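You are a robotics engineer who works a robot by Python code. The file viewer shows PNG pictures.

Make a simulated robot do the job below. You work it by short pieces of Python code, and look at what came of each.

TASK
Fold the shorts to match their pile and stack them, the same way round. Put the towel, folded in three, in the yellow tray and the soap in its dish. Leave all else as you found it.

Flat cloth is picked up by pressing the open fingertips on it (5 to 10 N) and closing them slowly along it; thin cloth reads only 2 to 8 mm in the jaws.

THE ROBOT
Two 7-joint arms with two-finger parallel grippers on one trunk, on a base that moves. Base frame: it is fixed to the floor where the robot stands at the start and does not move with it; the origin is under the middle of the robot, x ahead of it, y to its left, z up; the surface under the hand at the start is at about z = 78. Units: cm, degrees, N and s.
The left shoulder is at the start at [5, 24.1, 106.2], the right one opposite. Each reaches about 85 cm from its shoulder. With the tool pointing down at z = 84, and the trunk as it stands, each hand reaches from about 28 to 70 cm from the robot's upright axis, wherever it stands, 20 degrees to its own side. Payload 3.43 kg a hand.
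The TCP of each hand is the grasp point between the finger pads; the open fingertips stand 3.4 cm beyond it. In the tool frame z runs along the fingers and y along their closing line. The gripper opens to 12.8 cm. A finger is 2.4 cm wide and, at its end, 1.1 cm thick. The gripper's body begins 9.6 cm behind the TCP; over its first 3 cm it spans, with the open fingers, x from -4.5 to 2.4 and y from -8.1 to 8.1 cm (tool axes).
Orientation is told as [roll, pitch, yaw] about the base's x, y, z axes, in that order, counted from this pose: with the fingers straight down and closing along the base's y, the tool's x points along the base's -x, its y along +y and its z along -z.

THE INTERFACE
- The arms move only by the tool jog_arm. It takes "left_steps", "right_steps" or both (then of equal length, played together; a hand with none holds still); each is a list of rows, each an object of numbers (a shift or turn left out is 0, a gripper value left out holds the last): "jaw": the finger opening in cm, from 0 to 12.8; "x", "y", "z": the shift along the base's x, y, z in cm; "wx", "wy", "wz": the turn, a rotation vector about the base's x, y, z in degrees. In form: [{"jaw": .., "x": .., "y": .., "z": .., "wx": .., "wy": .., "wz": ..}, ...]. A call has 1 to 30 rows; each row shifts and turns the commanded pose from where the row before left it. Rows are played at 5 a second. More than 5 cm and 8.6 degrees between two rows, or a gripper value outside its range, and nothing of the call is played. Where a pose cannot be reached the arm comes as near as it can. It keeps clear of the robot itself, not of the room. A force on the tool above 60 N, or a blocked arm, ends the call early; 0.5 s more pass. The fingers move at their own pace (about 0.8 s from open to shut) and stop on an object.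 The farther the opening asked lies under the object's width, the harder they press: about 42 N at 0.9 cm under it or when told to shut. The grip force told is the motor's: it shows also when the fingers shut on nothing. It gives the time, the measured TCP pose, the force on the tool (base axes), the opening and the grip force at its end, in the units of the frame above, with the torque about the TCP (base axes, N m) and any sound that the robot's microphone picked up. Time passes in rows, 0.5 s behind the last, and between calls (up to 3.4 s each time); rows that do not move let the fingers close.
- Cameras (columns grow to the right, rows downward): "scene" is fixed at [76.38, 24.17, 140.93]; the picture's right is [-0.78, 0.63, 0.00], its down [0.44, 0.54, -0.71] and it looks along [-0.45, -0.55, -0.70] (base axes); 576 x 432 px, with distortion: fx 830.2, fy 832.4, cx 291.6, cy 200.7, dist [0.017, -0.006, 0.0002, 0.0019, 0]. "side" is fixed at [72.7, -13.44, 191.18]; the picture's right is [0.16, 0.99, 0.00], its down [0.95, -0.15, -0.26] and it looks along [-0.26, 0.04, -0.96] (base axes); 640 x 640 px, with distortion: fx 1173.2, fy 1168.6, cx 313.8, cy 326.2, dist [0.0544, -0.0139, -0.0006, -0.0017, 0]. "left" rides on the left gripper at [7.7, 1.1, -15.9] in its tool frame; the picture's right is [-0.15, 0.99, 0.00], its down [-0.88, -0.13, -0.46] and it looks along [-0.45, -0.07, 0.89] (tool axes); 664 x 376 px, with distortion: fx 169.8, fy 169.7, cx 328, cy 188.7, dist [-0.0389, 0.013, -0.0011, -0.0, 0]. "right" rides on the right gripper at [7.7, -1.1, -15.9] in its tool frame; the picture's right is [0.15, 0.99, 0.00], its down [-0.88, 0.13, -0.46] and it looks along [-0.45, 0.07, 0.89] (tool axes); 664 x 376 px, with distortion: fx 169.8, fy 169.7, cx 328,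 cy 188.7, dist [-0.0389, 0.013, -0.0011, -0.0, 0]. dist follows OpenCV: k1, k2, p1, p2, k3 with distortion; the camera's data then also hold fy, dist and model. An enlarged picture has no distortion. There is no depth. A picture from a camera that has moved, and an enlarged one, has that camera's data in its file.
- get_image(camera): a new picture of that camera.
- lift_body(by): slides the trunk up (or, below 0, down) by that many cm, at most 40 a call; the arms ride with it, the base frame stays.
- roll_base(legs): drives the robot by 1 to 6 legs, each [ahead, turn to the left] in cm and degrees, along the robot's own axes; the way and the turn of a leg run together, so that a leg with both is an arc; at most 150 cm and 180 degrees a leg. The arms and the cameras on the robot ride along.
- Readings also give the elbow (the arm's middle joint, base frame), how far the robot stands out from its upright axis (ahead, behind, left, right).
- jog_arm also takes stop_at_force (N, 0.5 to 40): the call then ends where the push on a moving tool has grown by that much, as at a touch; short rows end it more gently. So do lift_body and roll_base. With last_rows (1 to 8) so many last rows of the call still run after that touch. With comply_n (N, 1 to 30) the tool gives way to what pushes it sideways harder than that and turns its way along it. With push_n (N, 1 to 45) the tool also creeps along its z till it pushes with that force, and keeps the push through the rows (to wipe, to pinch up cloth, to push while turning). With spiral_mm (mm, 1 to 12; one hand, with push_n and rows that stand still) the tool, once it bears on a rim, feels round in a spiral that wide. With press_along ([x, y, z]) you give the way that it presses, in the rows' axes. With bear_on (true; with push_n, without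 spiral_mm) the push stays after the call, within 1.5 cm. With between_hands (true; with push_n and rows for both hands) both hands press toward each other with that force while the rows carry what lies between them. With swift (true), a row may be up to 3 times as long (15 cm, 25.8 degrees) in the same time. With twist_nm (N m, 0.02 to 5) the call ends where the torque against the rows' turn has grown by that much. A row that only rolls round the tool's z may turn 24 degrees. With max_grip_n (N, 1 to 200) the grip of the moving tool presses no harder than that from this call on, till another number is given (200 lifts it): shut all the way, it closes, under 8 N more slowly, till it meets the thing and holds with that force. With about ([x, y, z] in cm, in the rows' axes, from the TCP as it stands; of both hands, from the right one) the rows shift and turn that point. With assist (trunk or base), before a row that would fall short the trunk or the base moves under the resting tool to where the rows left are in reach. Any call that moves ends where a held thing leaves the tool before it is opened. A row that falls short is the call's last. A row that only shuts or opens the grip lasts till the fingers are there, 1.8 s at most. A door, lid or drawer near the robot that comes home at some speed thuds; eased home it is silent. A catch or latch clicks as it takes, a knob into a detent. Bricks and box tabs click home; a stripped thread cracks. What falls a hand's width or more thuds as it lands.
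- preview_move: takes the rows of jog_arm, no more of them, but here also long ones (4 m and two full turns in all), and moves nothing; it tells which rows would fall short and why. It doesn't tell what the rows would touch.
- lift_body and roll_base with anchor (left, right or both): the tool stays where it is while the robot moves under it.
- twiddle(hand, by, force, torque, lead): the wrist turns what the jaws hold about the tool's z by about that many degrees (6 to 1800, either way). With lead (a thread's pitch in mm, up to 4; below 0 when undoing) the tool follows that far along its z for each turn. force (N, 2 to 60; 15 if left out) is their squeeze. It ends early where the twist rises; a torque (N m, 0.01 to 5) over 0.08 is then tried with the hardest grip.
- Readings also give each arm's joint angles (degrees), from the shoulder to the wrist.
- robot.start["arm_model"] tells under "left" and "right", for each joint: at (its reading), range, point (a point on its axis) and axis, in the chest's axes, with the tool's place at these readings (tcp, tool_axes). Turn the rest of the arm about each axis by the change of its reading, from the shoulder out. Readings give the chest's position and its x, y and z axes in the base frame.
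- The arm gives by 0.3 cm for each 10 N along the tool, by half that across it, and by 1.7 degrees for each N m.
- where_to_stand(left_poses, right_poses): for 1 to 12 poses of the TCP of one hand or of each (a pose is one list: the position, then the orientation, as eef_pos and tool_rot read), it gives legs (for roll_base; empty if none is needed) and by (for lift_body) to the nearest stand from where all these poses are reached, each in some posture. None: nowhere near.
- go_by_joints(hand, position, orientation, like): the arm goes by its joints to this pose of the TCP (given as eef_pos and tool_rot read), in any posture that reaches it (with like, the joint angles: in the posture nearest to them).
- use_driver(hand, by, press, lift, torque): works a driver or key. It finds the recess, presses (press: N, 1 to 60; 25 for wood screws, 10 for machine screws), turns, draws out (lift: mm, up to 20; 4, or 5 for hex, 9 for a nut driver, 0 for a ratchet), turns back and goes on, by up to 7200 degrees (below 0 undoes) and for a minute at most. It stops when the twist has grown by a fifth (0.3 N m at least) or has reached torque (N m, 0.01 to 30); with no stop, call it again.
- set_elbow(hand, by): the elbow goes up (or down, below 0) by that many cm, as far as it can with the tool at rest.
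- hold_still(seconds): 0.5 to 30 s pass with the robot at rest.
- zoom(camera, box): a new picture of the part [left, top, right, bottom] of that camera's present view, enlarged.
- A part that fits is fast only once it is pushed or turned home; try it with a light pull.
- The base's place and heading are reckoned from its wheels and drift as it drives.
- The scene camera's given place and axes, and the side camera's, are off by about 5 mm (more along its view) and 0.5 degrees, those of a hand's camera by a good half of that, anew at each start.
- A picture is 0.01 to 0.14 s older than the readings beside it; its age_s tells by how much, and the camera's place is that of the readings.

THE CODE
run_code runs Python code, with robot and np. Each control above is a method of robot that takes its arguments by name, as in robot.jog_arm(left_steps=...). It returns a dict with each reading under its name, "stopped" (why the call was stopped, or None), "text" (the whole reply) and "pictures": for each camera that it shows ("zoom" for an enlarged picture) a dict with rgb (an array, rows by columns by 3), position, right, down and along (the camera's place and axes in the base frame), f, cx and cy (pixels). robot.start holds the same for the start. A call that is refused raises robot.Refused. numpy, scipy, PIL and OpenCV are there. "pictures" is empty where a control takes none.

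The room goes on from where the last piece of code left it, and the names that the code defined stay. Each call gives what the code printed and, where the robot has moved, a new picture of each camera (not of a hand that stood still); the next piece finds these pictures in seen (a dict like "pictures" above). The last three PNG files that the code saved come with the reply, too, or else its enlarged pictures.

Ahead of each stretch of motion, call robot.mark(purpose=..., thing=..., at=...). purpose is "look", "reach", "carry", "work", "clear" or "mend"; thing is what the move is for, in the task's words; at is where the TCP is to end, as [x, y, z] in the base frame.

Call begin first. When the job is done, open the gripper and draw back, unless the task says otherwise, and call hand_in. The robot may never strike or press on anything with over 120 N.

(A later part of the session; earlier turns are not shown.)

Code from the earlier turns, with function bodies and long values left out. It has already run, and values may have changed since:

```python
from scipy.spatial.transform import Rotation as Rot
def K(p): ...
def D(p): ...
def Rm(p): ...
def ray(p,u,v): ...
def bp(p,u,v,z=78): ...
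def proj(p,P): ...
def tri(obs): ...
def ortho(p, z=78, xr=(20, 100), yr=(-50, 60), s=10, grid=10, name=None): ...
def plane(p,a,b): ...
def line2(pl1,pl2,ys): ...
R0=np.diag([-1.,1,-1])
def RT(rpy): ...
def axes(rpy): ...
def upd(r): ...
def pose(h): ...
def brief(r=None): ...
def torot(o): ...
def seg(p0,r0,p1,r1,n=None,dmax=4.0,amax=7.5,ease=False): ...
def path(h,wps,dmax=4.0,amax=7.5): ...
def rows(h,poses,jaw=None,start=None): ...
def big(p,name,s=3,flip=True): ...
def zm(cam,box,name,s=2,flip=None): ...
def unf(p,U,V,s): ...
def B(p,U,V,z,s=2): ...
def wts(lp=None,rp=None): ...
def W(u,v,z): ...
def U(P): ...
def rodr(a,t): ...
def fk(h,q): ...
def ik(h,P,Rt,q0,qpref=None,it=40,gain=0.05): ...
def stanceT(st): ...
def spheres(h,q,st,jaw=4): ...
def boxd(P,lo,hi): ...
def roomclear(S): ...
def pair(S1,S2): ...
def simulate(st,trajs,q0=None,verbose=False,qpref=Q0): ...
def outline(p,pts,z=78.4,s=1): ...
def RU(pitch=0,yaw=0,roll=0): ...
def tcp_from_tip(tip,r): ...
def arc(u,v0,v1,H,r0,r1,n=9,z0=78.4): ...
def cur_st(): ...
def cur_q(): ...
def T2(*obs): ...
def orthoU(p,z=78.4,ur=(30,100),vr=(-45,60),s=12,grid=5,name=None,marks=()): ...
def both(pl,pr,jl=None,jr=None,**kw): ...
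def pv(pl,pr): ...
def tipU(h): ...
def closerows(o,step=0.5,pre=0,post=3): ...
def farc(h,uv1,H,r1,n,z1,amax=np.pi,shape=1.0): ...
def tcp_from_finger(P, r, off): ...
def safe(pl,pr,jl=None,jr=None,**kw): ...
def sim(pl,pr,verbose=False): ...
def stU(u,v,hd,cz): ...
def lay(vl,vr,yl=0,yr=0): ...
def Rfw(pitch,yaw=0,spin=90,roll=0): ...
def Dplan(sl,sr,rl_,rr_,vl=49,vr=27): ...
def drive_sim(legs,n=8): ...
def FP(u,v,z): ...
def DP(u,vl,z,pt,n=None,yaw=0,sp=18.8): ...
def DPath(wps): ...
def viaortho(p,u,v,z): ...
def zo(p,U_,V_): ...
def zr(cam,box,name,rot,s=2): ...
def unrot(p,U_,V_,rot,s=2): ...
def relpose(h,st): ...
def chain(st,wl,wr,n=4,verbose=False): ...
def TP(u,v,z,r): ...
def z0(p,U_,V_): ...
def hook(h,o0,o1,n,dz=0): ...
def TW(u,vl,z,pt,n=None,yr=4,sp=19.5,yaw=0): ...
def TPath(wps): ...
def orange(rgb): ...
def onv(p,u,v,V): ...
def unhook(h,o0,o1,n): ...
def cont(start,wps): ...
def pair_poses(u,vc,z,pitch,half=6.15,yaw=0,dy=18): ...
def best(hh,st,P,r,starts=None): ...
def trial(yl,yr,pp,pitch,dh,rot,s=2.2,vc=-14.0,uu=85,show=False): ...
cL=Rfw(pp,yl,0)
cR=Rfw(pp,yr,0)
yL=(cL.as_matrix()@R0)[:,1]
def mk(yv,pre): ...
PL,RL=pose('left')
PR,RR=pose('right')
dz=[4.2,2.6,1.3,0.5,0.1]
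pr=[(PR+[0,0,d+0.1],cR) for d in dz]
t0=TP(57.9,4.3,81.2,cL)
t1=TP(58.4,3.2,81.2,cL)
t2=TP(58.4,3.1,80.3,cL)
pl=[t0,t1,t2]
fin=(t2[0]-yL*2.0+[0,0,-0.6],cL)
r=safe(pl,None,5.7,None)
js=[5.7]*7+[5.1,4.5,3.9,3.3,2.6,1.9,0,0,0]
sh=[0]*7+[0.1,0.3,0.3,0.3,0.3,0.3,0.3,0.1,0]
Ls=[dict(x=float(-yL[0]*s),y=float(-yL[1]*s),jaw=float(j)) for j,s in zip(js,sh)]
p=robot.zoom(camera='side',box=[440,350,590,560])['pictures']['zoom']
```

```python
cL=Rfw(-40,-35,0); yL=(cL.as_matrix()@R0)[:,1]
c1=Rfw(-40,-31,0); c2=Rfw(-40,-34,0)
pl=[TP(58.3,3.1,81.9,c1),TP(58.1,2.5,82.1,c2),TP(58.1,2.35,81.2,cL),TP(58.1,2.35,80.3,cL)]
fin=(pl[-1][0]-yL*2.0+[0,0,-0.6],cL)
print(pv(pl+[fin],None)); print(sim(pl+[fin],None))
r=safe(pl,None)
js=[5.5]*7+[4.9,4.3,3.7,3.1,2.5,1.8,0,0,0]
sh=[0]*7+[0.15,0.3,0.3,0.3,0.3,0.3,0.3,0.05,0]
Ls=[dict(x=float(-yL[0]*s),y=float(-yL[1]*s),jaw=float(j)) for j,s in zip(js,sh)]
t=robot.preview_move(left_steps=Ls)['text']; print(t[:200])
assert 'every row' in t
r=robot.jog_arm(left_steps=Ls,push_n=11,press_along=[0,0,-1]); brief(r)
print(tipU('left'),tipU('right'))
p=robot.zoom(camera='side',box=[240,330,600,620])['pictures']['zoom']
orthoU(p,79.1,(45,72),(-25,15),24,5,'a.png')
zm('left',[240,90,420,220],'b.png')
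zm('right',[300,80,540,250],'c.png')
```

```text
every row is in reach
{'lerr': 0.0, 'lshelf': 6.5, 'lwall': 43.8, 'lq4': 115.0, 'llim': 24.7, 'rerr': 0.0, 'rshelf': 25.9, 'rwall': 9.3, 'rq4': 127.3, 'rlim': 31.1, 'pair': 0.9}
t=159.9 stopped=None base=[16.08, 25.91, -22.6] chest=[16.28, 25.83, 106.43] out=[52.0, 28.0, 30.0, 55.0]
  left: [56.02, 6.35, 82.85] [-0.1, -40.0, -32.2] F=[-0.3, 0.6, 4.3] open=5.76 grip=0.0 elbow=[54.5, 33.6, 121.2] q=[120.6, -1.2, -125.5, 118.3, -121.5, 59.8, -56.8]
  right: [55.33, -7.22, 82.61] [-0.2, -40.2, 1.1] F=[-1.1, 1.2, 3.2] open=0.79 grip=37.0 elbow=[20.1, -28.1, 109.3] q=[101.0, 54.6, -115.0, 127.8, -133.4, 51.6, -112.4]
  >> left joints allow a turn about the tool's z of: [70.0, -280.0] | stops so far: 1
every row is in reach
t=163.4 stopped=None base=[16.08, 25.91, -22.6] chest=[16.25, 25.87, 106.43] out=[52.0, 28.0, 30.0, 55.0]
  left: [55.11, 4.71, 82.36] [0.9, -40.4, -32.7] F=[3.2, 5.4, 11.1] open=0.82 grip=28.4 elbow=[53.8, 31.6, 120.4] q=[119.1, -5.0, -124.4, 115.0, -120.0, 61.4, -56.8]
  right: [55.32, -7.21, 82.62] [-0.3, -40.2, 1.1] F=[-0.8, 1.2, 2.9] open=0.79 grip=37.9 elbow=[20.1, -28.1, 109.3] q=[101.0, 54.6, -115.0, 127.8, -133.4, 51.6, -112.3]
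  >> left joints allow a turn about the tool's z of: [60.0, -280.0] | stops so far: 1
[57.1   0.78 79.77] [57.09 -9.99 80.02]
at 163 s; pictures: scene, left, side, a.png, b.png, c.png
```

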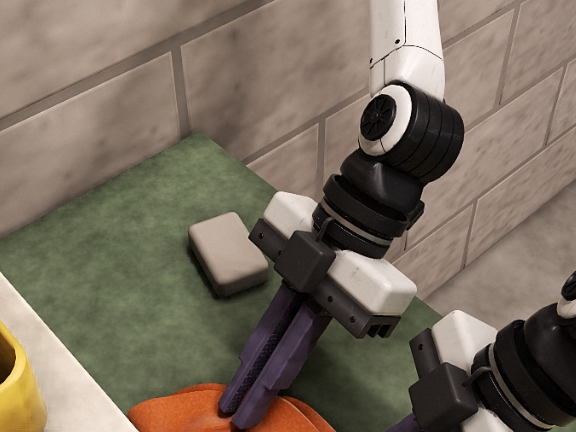

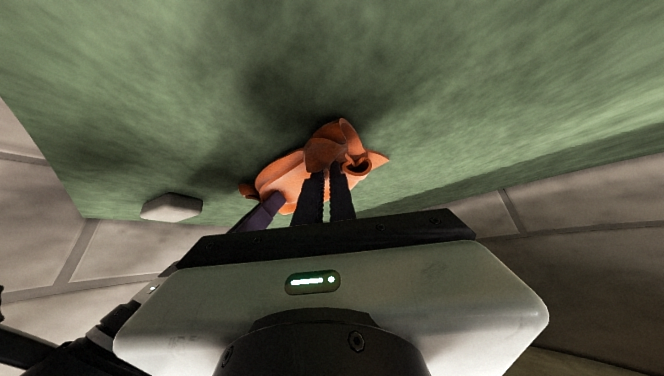

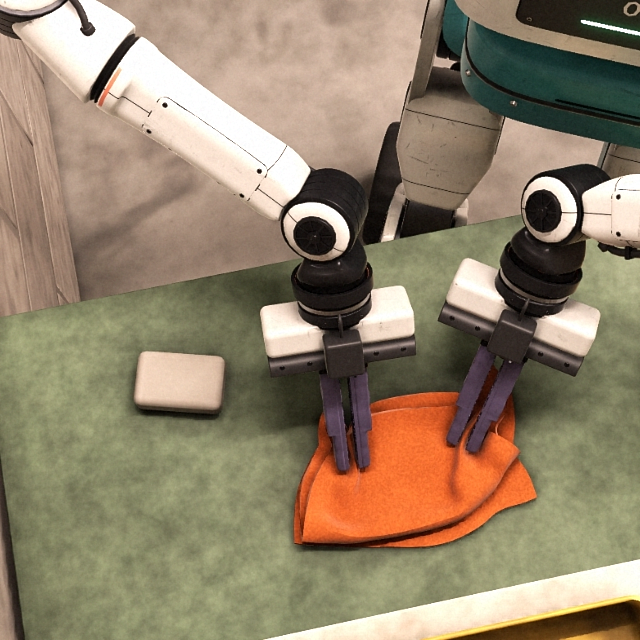

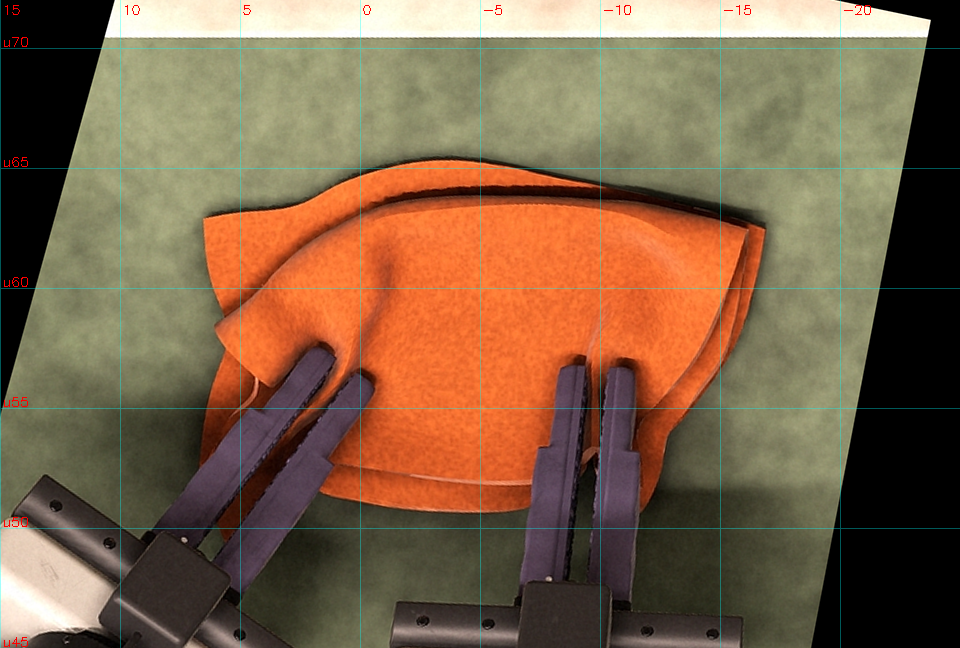

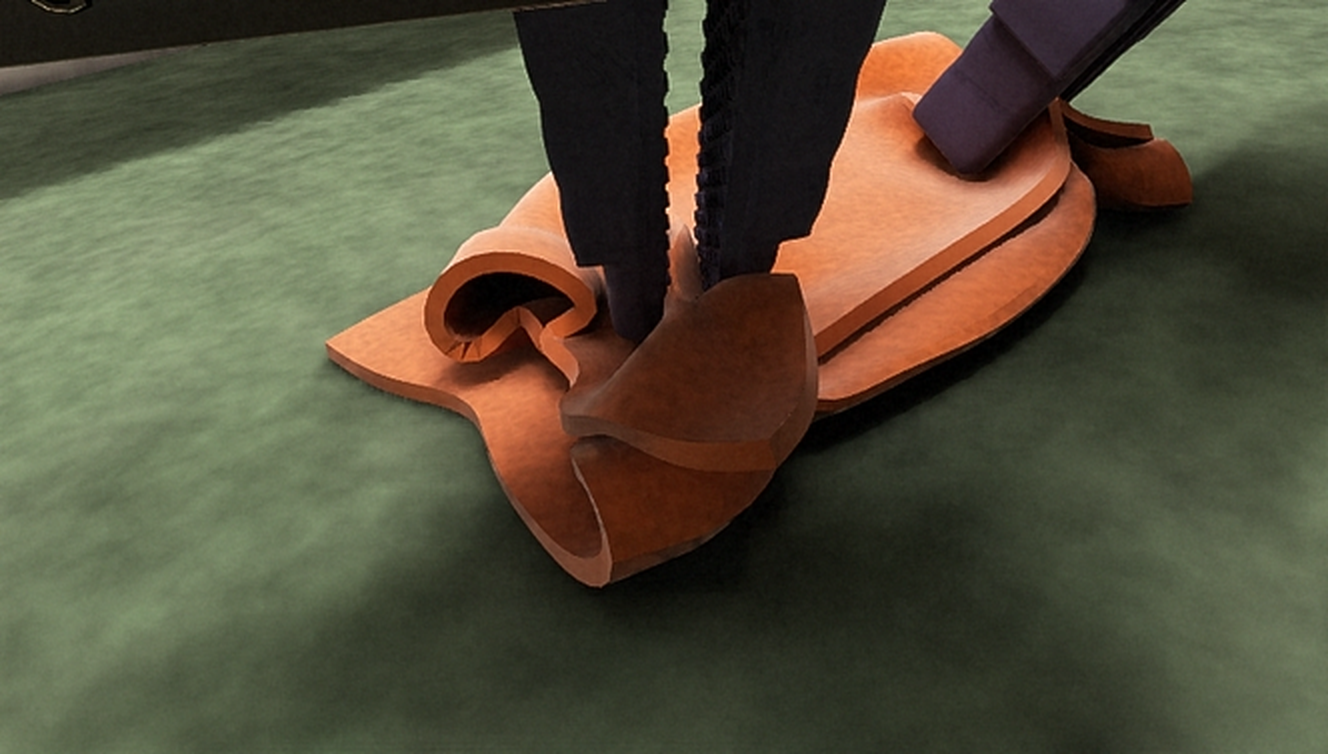

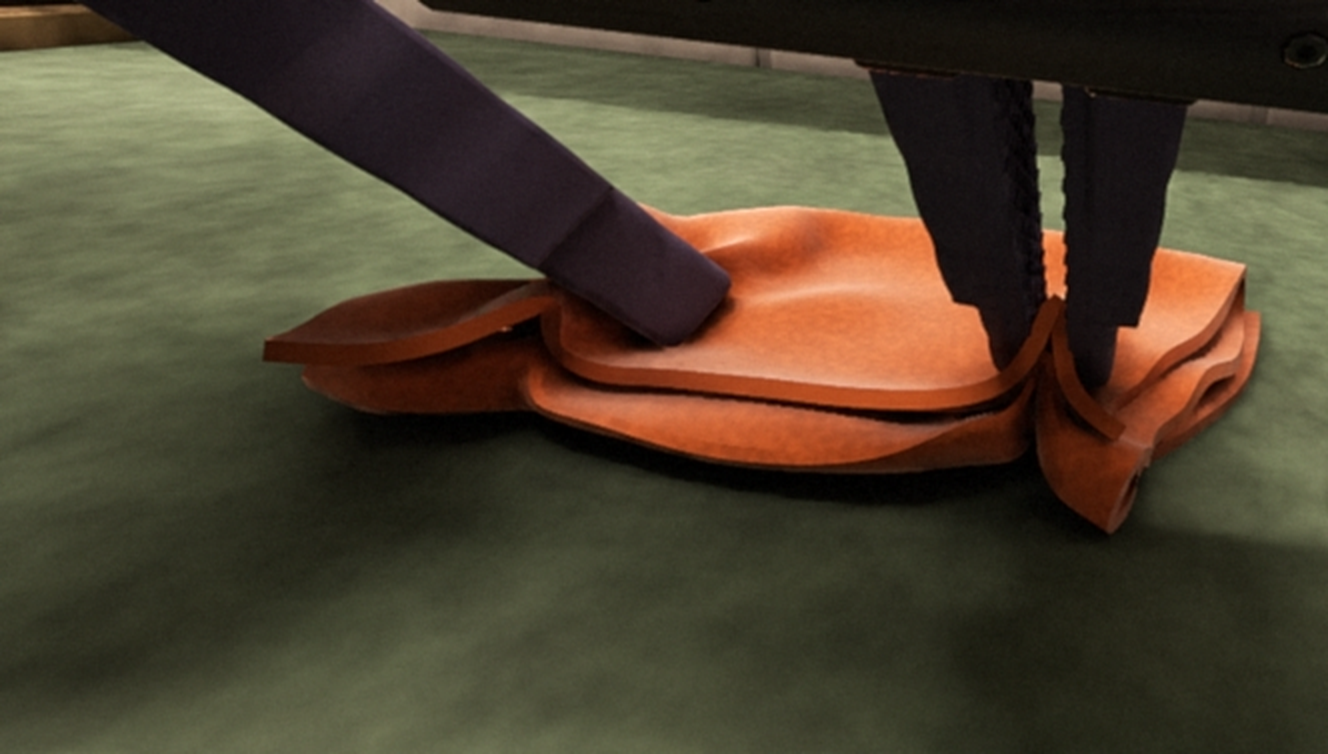

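```python
PL,_=pose('left'); PR,_=pose('right'); PR=PR-[0,0,0.25]
robot.mark(purpose='carry',thing='folded towel',at=[float(x) for x in W(83,-8,117)])
dz=[0.6,1.6,3.0,4.6,6.0]
pl=[(PL+[0,0,d],cL) for d in dz]; pr=[(PR+[0,0,d],cR) for d in dz]
r=safe(pl,pr)
zm('left',[200,80,440,250],'b.png')
zm('right',[260,80,500,250],'c.png')
```

```text
t=164.9 stopped=None base=[16.08, 25.91, -22.6] chest=[16.31, 25.81, 106.43] out=[52.0, 28.0, 30.0, 55.0]
  left: [54.98, 4.64, 87.94] [-0.8, -39.2, -31.9] F=[-1.4, 2.8, -1.3] open=0.76 grip=26.5 elbow=[53.3, 34.7, 123.7] q=[125.6, 0.2, -118.6, 116.3, -110.4, 60.5, -65.0]
  right: [55.25, -7.24, 88.23] [0.3, -39.8, 0.7] F=[1.0, 3.2, -1.6] open=0.79 grip=37.7 elbow=[18.9, -28.1, 111.8] q=[108.7, 56.1, -111.2, 129.0, -120.1, 55.1, -118.6]
  >> left joints allow a turn about the tool's z of: [110.0, -280.0] | right joints allow a turn about the tool's z of: [350.0, -70.0] | stops so far: 1
at 165 s; pictures: scene, right, left, side, b.png, c.png
```

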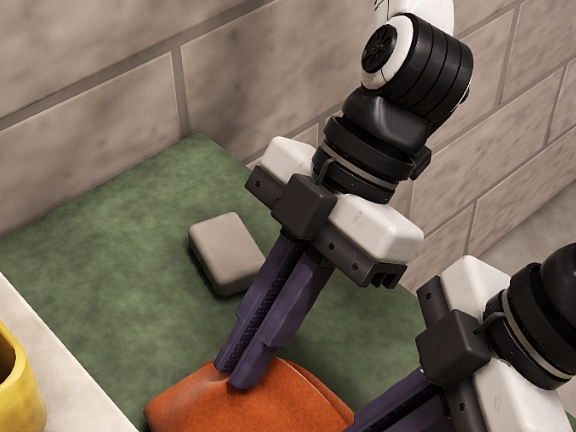

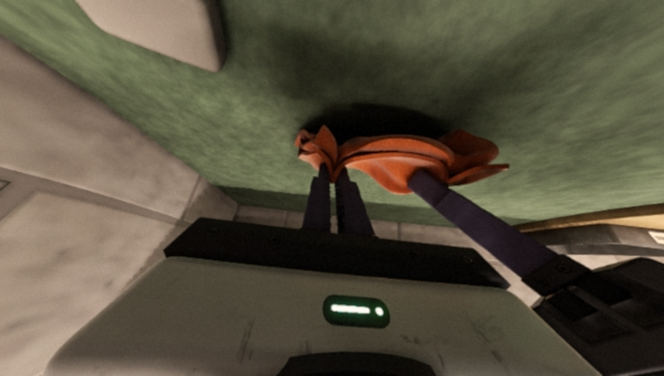

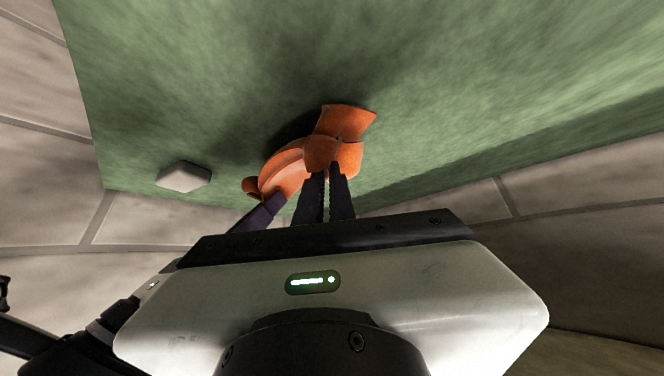

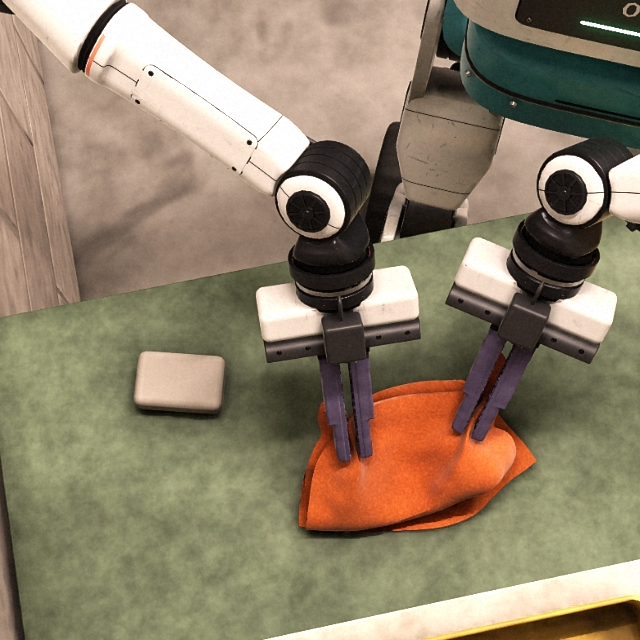

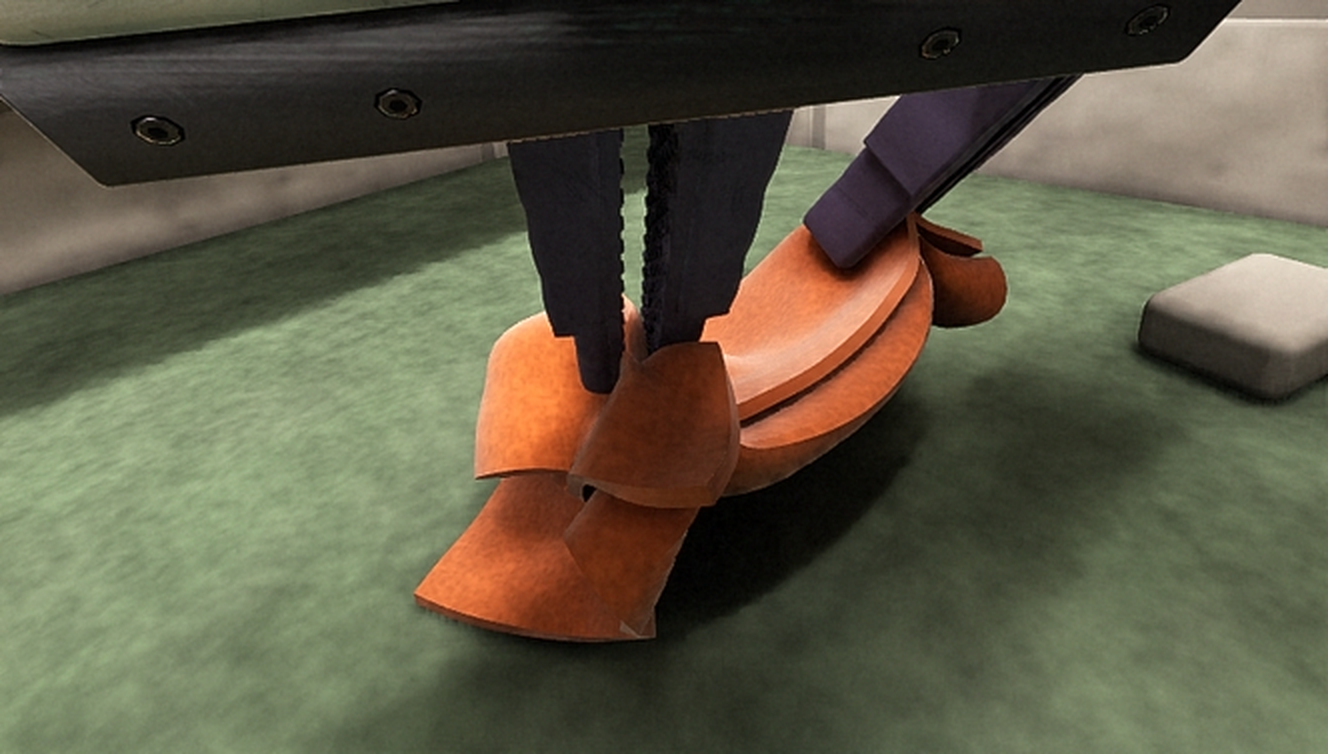

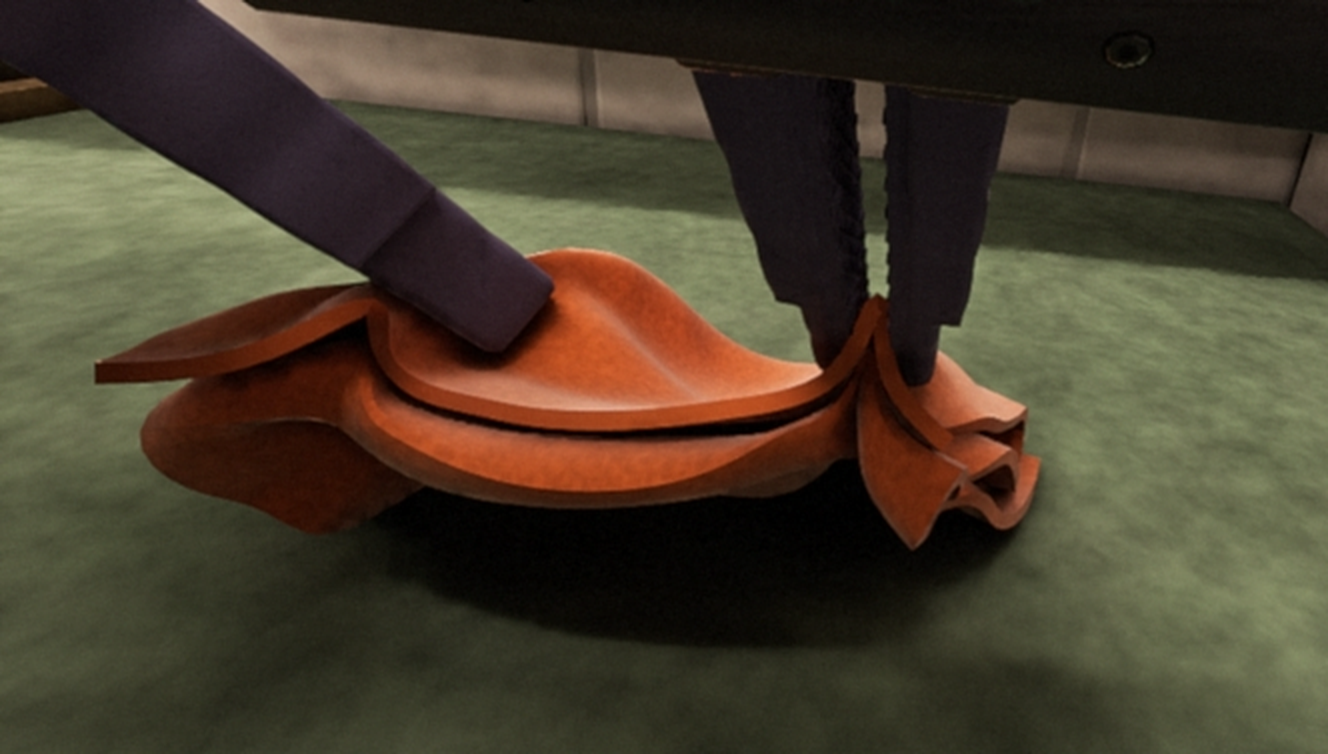

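```python
r=robot.lift_body(by=15.4); brief(r)
print(tipU('left'),tipU('right'))
zm('left',[200,60,440,230],'b.png')
zm('right',[260,60,500,230],'c.png')
```

```text
t=167.4 stopped=None base=[16.08, 25.91, -22.6] chest=[16.31, 25.81, 121.76] out=[52.0, 28.0, 30.0, 55.0]
  left: [54.97, 4.63, 103.28] [-0.7, -39.2, -31.9] F=[2.2, 0.9, -0.4] open=0.76 grip=26.4 elbow=[53.2, 34.7, 139.2] q=[125.9, -0.1, -118.8, 116.3, -110.3, 60.2, -64.8]
  right: [55.27, -7.23, 103.48] [0.3, -39.8, 0.7] F=[0.5, 1.4, -0.2] open=0.79 grip=37.9 elbow=[19.0, -28.0, 127.4] q=[109.5, 55.8, -112.3, 128.9, -120.2, 54.5, -118.2]
  >> stops so far: 1
[ 56.87   0.68 100.65] [ 57.03  -9.98 100.87]
at 168 s; pictures: scene, right, left, side, b.png, c.png
```

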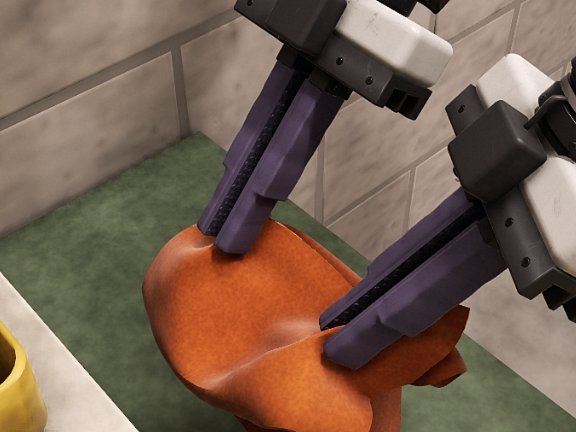

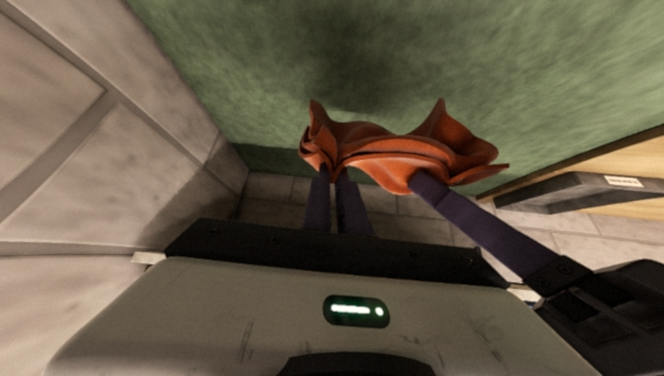

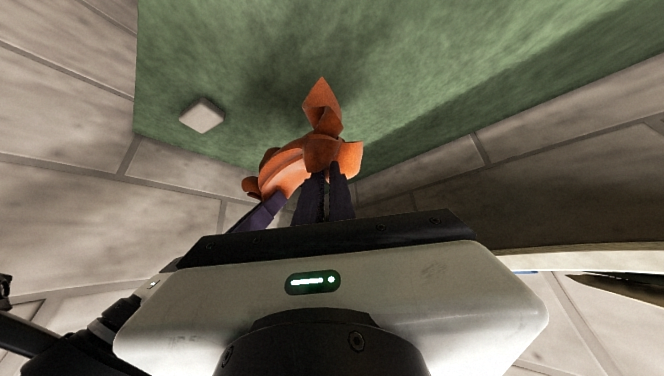

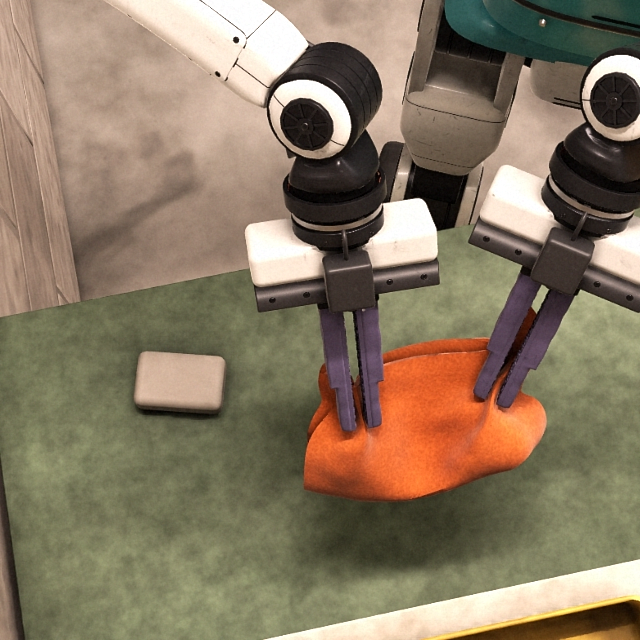

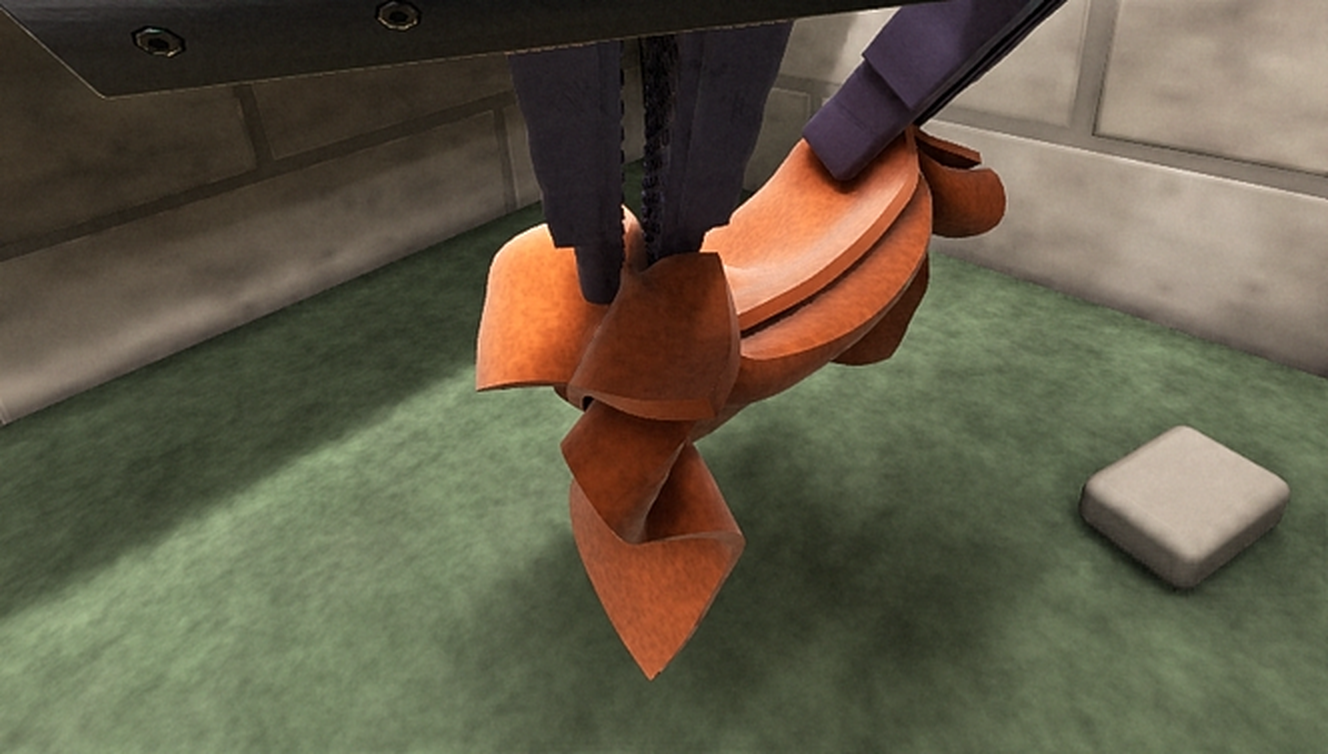

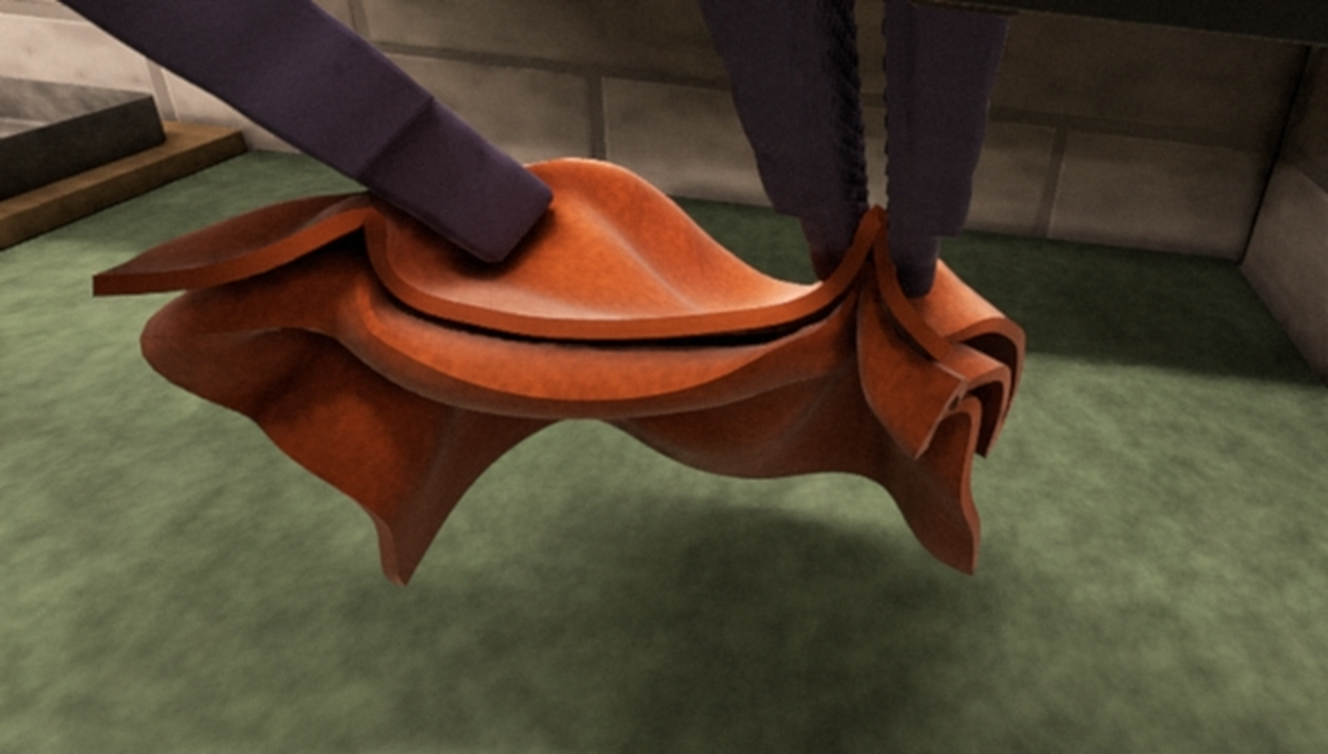

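```python
tl,tr_=tipU('left'),tipU('right'); d=(tl-tr_)/2; d[2]=0; d[0]=0.0; d[1]=5.37
print(d)
YL,YR=-35,-2
def PP(u,v,z,pt,ro=0):
    dd=Rot.from_euler('z',ro,degrees=True).apply(d)
    return TP(u+dd[0],v+dd[1],z,Rfw(pt,YL+ro,0)),TP(u-dd[0],v-dd[1],z,Rfw(pt,YR+ro,0))
def build(wps,start=None):
    a=[PP(*w[:5]) for w in wps]
    sl=pose('left') if start is None else start[0]; sr=pose('right') if start is None else start[1]
    return cont(sl,[(p[0][0],p[0][1],w[5]) for p,w in zip(a,wps)]),cont(sr,[(p[1][0],p[1][1],w[5]) for p,w in zip(a,wps)])
def clear(out):
    res={}
    for hh,L in out.items():
        for nm,lo,hi in (('rim',(74.8,-43,113),(76.8,2.7,117.4)),('lrim',(74.8,0.7,113),(105,2.7,117.4)),('pile',(73,20,113),(102,53,118.5)),('dish',(87,6,113),(100,17,115.5))):
            res[hh[0]+nm]=round(float(min((boxd(U(l[3][:,:3]),lo,hi)-l[3][:,3]).min() for l in L)),1)
    return res
for umax,pt,ro,dh in [(91,-65,-3,0),(93,-70,-3,0),(95,-75,-3,0),(95,-75,-3,4),(96,-78,-4,3),(97,-80,-4,3)]:
    wps=[(58,-6,116,-52,-1,5),(64,-10,131,-62,ro,5),(80,-13,132,pt,ro,5),(umax,-14,129,pt,ro,4),(umax,-14,125.5,pt,ro,2),(84,-14,115.5,-54,ro,8)]
    L,Rr=build(wps)
    x,y,h,cz=cur_st()
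    res,out=simulate((x,y,h+dh,cz),{'left':L,'right':Rr},q0=cur_q(),qpref=None)
    print(umax,pt,ro,dh,res,clear(out), pv(L,Rr)[:300] if dh==0 else '')
```

```text
[0.   5.37 0.  ]
91 -65 -3 0 {'lerr': 0.0, 'lshelf': 4.1, 'lwall': 36.6, 'lq4': 42.4, 'llim': 26.0, 'rerr': 4.6, 'rshelf': 4.1, 'rwall': 9.4, 'rq4': 20.3, 'rlim': 2.0, 'pair': 1.2} {'lrim': 1.9, 'llrim': 2.9, 'lpile': 11.2, 'ldish': 10.5, 'rrim': 0.6, 'rlrim': 13.0, 'rpile': 30.8, 'rdish': 23.3} right hand would fall short: row 19 (row 19: joint 7 at its end (1 is at the shoulder); short by 1.4 cm and 0.0 degrees; another posture of the arm reaches the last pose; with assist the robot looks for a place from which the rows are in reach)
93 -70 -3 0 {'lerr': 0.0, 'lshelf': 4.1, 'lwall': 36.6, 'lq4': 43.2, 'llim': 26.3, 'rerr': 6.4, 'rshelf': 4.1, 'rwall': 9.4, 'rq4': 14.1, 'rlim': 2.0, 'pair': 1.2} {'lrim': 1.9, 'llrim': 2.9, 'lpile': 11.3, 'ldish': 10.3, 'rrim': 0.6, 'rlrim': 13.0, 'rpile': 30.8, 'rdish': 22.7} right hand would fall short: row 19 (row 19: joint 7 at its end (1 is at the shoulder); short by 1.5 cm and 0.0 degrees; another posture of the arm reaches the last pose; with assist the robot looks for a place from which the rows are in reach)
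95 -75 -3 0 {'lerr': 0.0, 'lshelf': 4.1, 'lwall': 36.6, 'lq4': 42.2, 'llim': 26.3, 'rerr': 9.8, 'rshelf': 4.1, 'rwall': 9.4, 'rq4': 7.4, 'rlim': 2.0, 'pair': 1.2} {'lrim': 1.9, 'llrim': 2.9, 'lpile': 9.5, 'ldish': 8.5, 'rrim': 0.6, 'rlrim': 13.0, 'rpile': 30.8, 'rdish': 21.7} right hand would fall short: row 19 (row 19: joint 7 at its end (1 is at the shoulder); short by 1.9 cm and 0.0 degrees; another posture of the arm reaches the last pose; with assist the robot looks for a place from which the rows are in reach)
95 -75 -3 4 {'lerr': 0.0, 'lshelf': 4.1, 'lwall': 36.6, 'lq4': 29.5, 'llim': 18.0, 'rerr': 1.8, 'rshelf': 4.1, 'rwall': 8.8, 'rq4': 28.9, 'rlim': 2.0, 'pair': 1.2} {'lrim': 1.9, 'llrim': 2.9, 'lpile': 9.5, 'ldish': 8.5, 'rrim': 0.6, 'rlrim': 13.0, 'rpile': 30.8, 'rdish': 21.6} 
96 -78 -4 3 {'lerr': 0.0, 'lshelf': 4.1, 'lwall': 36.9, 'lq4': 31.8, 'llim': 20.7, 'rerr': 2.8, 'rshelf': 4.1, 'rwall': 8.9, 'rq4': 22.7, 'rlim': 2.0, 'pair': 1.2} {'lrim': 2.0, 'llrim': 2.5, 'lpile': 8.2, 'ldish': 6.6, 'rrim': 0.5, 'rlrim': 12.8, 'rpile': 30.6, 'rdish': 20.7} 
97 -80 -4 3 {'lerr': 0.0, 'lshelf': 4.1, 'lwall': 36.9, 'lq4': 28.1, 'llim': 19.4, 'rerr': 6.7, 'rshelf': 4.1, 'rwall': 8.9, 'rq4': 13.8, 'rlim': 2.0, 'pair': 1.2} {'lrim': 2.0, 'llrim': 2.1, 'lpile': 7.3, 'ldish': 5.3, 'rrim': 0.5, 'rlrim': 12.8, 'rpile': 30.6, 'rdish': 20.3}
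at 168 s; pictures: scene, side
```

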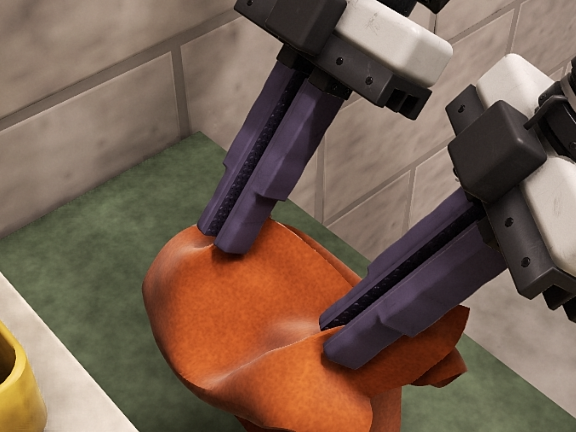

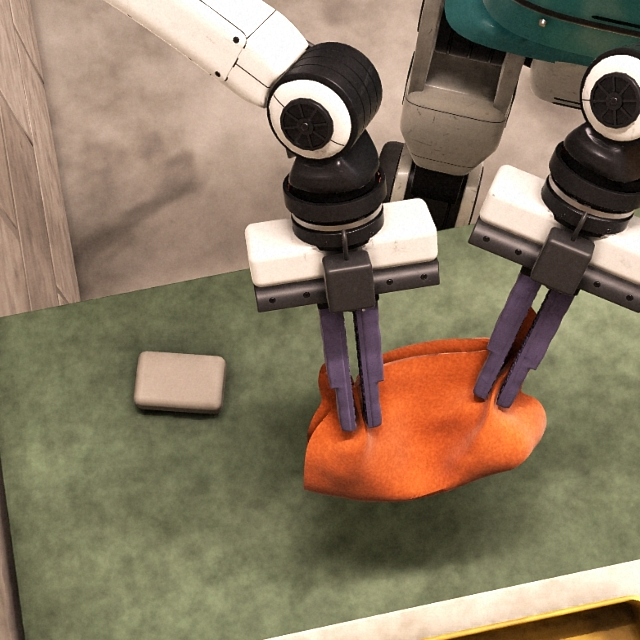

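```python
x,y,h,cz=cur_st()
def rot_about_base(p,dh):
    Rz=Rot.from_euler('z',dh,degrees=True); c=np.array([x,y,0.])
    return (Rz.apply(p[0]-c)+c,Rz*p[1])
for umax,pt,ro,dh in [(96,-76,-4,5),(96,-76,-4,7),(96,-76,-7,5),(97,-78,-6,6),(98,-80,-6,6),(96,-72,-6,6)]:
    st0=(rot_about_base(pose('left'),dh),rot_about_base(pose('right'),dh))
    wps=[(60,-4,116,-52,0,5),(65,-9,131,-64,ro,5),(80,-13,132,pt,ro,5),(umax,-14,129,pt,ro,4),(umax,-14,125.5,pt,ro,2),(85.5,-14,115.5,-53,-4,8)]
    L,Rr=build(wps,st0)
    res,out=simulate((x,y,h+dh,cz),{'left':L,'right':Rr},q0=cur_q(),qpref=None)
    print(umax,pt,ro,dh,res,clear(out),np.round(out['right'][-1][0]),np.round(out['left'][-1][0]))
drive_sim([[0,6]])
```

```text
96 -76 -4 5 {'lerr': 0.0, 'lshelf': 4.2, 'lwall': 36.8, 'lq4': 15.3, 'llim': 11.1, 'rerr': 1.0, 'rshelf': 4.2, 'rwall': 9.3, 'rq4': 27.6, 'rlim': 2.0, 'pair': 1.2} {'lrim': 2.7, 'llrim': 2.9, 'lpile': 8.7, 'ldish': 7.2, 'rrim': 1.8, 'rlrim': 12.7, 'rpile': 29.5, 'rdish': 20.9} [ 108.   29. -104.   63.  -95.   43. -154.] [ 107.   -3. -104.   48. -101.   47. -136.]
96 -76 -4 7 {'lerr': 2.1, 'lshelf': 4.2, 'lwall': 36.8, 'lq4': 6.1, 'llim': 2.0, 'rerr': 0.0, 'rshelf': 4.2, 'rwall': 9.0, 'rq4': 35.1, 'rlim': 7.2, 'pair': 1.2} {'lrim': 2.7, 'llrim': 2.9, 'lpile': 8.9, 'ldish': 7.2, 'rrim': 1.8, 'rlrim': 12.7, 'rpile': 28.3, 'rdish': 20.9} [ 109.   33. -106.   66.  -96.   43. -151.] [ 107.   -7. -104.   44.  -98.   46. -139.]
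96 -76 -7 5 {'lerr': 2.4, 'lshelf': 4.2, 'lwall': 36.8, 'lq4': 9.6, 'llim': 2.0, 'rerr': 0.0, 'rshelf': 4.2, 'rwall': 9.3, 'rq4': 32.2, 'rlim': 13.5, 'pair': 1.2} {'lrim': 2.7, 'llrim': 3.0, 'lpile': 8.0, 'ldish': 6.5, 'rrim': 1.8, 'rlrim': 12.7, 'rpile': 29.5, 'rdish': 20.3} [ 108.   29. -104.   63.  -95.   43. -154.] [ 108.   -3. -105.   48. -100.   47. -136.]
97 -78 -6 6 {'lerr': 5.1, 'lshelf': 4.2, 'lwall': 36.8, 'lq4': 4.0, 'llim': 2.0, 'rerr': 0.0, 'rshelf': 4.2, 'rwall': 9.1, 'rq4': 29.8, 'rlim': 9.9, 'pair': 1.2} {'lrim': 2.7, 'llrim': 2.7, 'lpile': 7.5, 'ldish': 5.7, 'rrim': 1.7, 'rlrim': 12.7, 'rpile': 28.9, 'rdish': 20.0} [ 109.   31. -106.   65.  -95.   42. -152.] [ 108.   -5. -105.   46.  -99.   47. -138.]
98 -80 -6 6 {'lerr': 8.8, 'lshelf': 4.0, 'lwall': 36.8, 'lq4': 4.0, 'llim': 2.0, 'rerr': 0.0, 'rshelf': 4.2, 'rwall': 9.1, 'rq4': 23.4, 'rlim': 3.5, 'pair': 1.2} {'lrim': 2.5, 'llrim': 2.2, 'lpile': 5.6, 'ldish': 3.6, 'rrim': 1.0, 'rlrim': 12.7, 'rpile': 28.9, 'rdish': 19.5} [ 109.   31. -106.   65.  -94.   42. -152.] [ 108.   -5. -106.   46.  -98.   46. -138.]
96 -72 -6 6 {'lerr': 5.8, 'lshelf': 4.2, 'lwall': 36.8, 'lq4': 6.6, 'llim': 2.0, 'rerr': 0.4, 'rshelf': 4.2, 'rwall': 9.1, 'rq4': 25.3, 'rlim': 2.0, 'pair': 1.2} {'lrim': 2.7, 'llrim': 3.1, 'lpile': 8.9, 'ldish': 7.6, 'rrim': 1.8, 'rlrim': 12.7, 'rpile': 28.9, 'rdish': 21.1} [ 108.   31. -103.   65.  -97.   44. -153.] [ 107.   -5. -105.   46.  -99.   47. -138.]
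end [17.3 25.1] -19.4 {'shelf': 14.0, 'wall': 9.7, 'table': 25.6, 'umin': 5.8, 'hip': 33.6}
at 168 s; pictures: none, as the robot has not moved
```

```python
r=robot.roll_base(legs=[[0,5]]); brief(r)
print(tipU('left'),tipU('right'))
wps=[(59,-3,113,-50,1,4),(63,-8,126,-60,-3,4),(69,-11,132,-68,-5,2)]
L,Rr=build(wps)
print(sim(L,Rr))
r=safe(L,Rr)
print(tipU('left'),tipU('right'))
```

```text
t=169.4 stopped=None base=[16.36, 25.5, -17.2] chest=[16.29, 25.78, 121.76] out=[52.0, 28.0, 30.0, 55.0]
  left: [56.71, 8.16, 103.31] [-0.8, -39.2, -26.9] F=[1.3, 0.4, -0.2] open=0.76 grip=26.2 elbow=[52.3, 38.0, 139.2] q=[126.0, 0.1, -118.8, 116.4, -110.4, 60.0, -64.9]
  right: [58.07, -3.67, 103.56] [0.2, -39.9, 5.7] F=[-1.1, 1.1, -0.9] open=0.79 grip=37.3 elbow=[23.8, -27.6, 127.4] q=[109.6, 55.8, -112.2, 128.9, -120.3, 54.7, -118.0]
  >> stops so far: 1
[ 58.88   4.27 100.68] [ 60.    -6.38 100.95]
{'lerr': 0.0, 'lshelf': 13.9, 'lwall': 40.7, 'lq4': 92.2, 'llim': 26.4, 'rerr': 0.0, 'rshelf': 13.8, 'rwall': 8.7, 'rq4': 109.6, 'rlim': 40.3, 'pair': 1.2}
t=172.5 stopped=None base=[16.36, 25.51, -17.2] chest=[16.28, 25.83, 121.74] out=[63.0, 28.0, 32.0, 56.0]
  left: [67.19, -0.29, 133.36] [0.5, -68.0, -37.6] F=[1.1, 2.0, 0.2] open=0.75 grip=25.5 elbow=[48.6, 42.8, 144.8] q=[139.1, 6.8, -108.0, 91.5, -109.3, 53.1, -97.1]
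  right: [66.08, -12.7, 133.31] [0.1, -68.2, -4.3] F=[-0.5, 2.3, -0.7] open=0.78 grip=36.8 elbow=[20.3, -26.9, 133.0] q=[128.5, 57.2, -98.3, 109.1, -110.1, 55.1, -129.5]
  >> left joints allow a turn about the tool's z of: [80.0, -310.0] | right joints allow a turn about the tool's z of: [310.0, -40.0] | stops so far: 1
[ 69.52  -5.59 132.09] [ 68.51 -16.3  132.05]
at 173 s; pictures: scene, right, left, side
```

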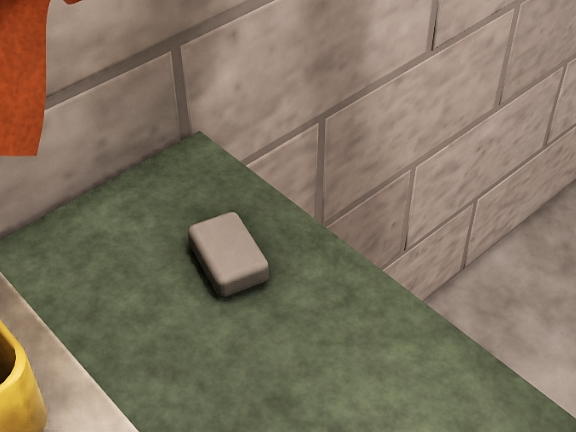

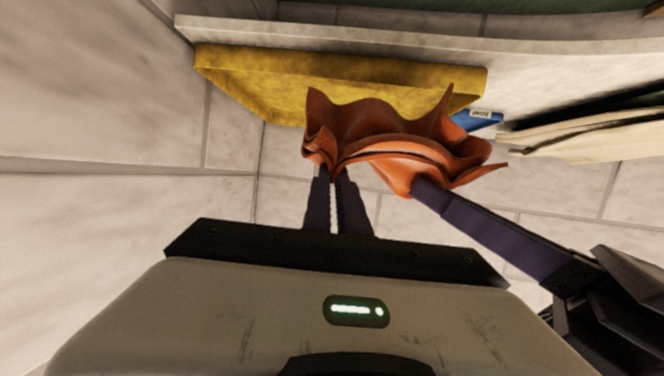

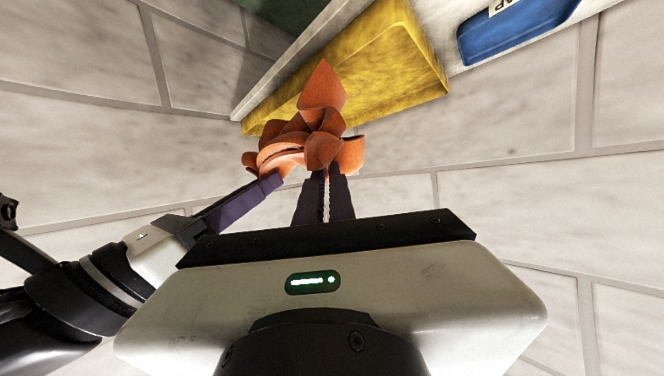

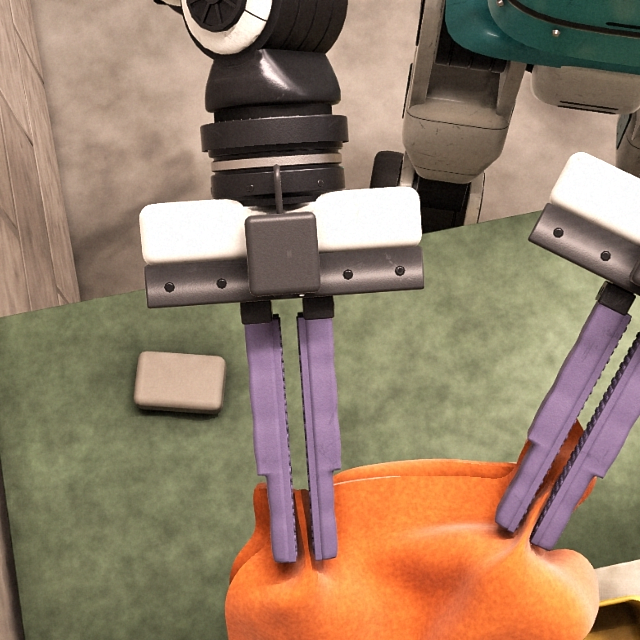

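```python
pLz=zm('left',[210,0,590,215],'b.png',2,False)
pRz=zm('right',[170,10,550,225],'c.png',2,False)
print(pLz['rgb'].shape)
```

```text
(377, 664, 3)
at 178 s; pictures: b.png, c.png
```

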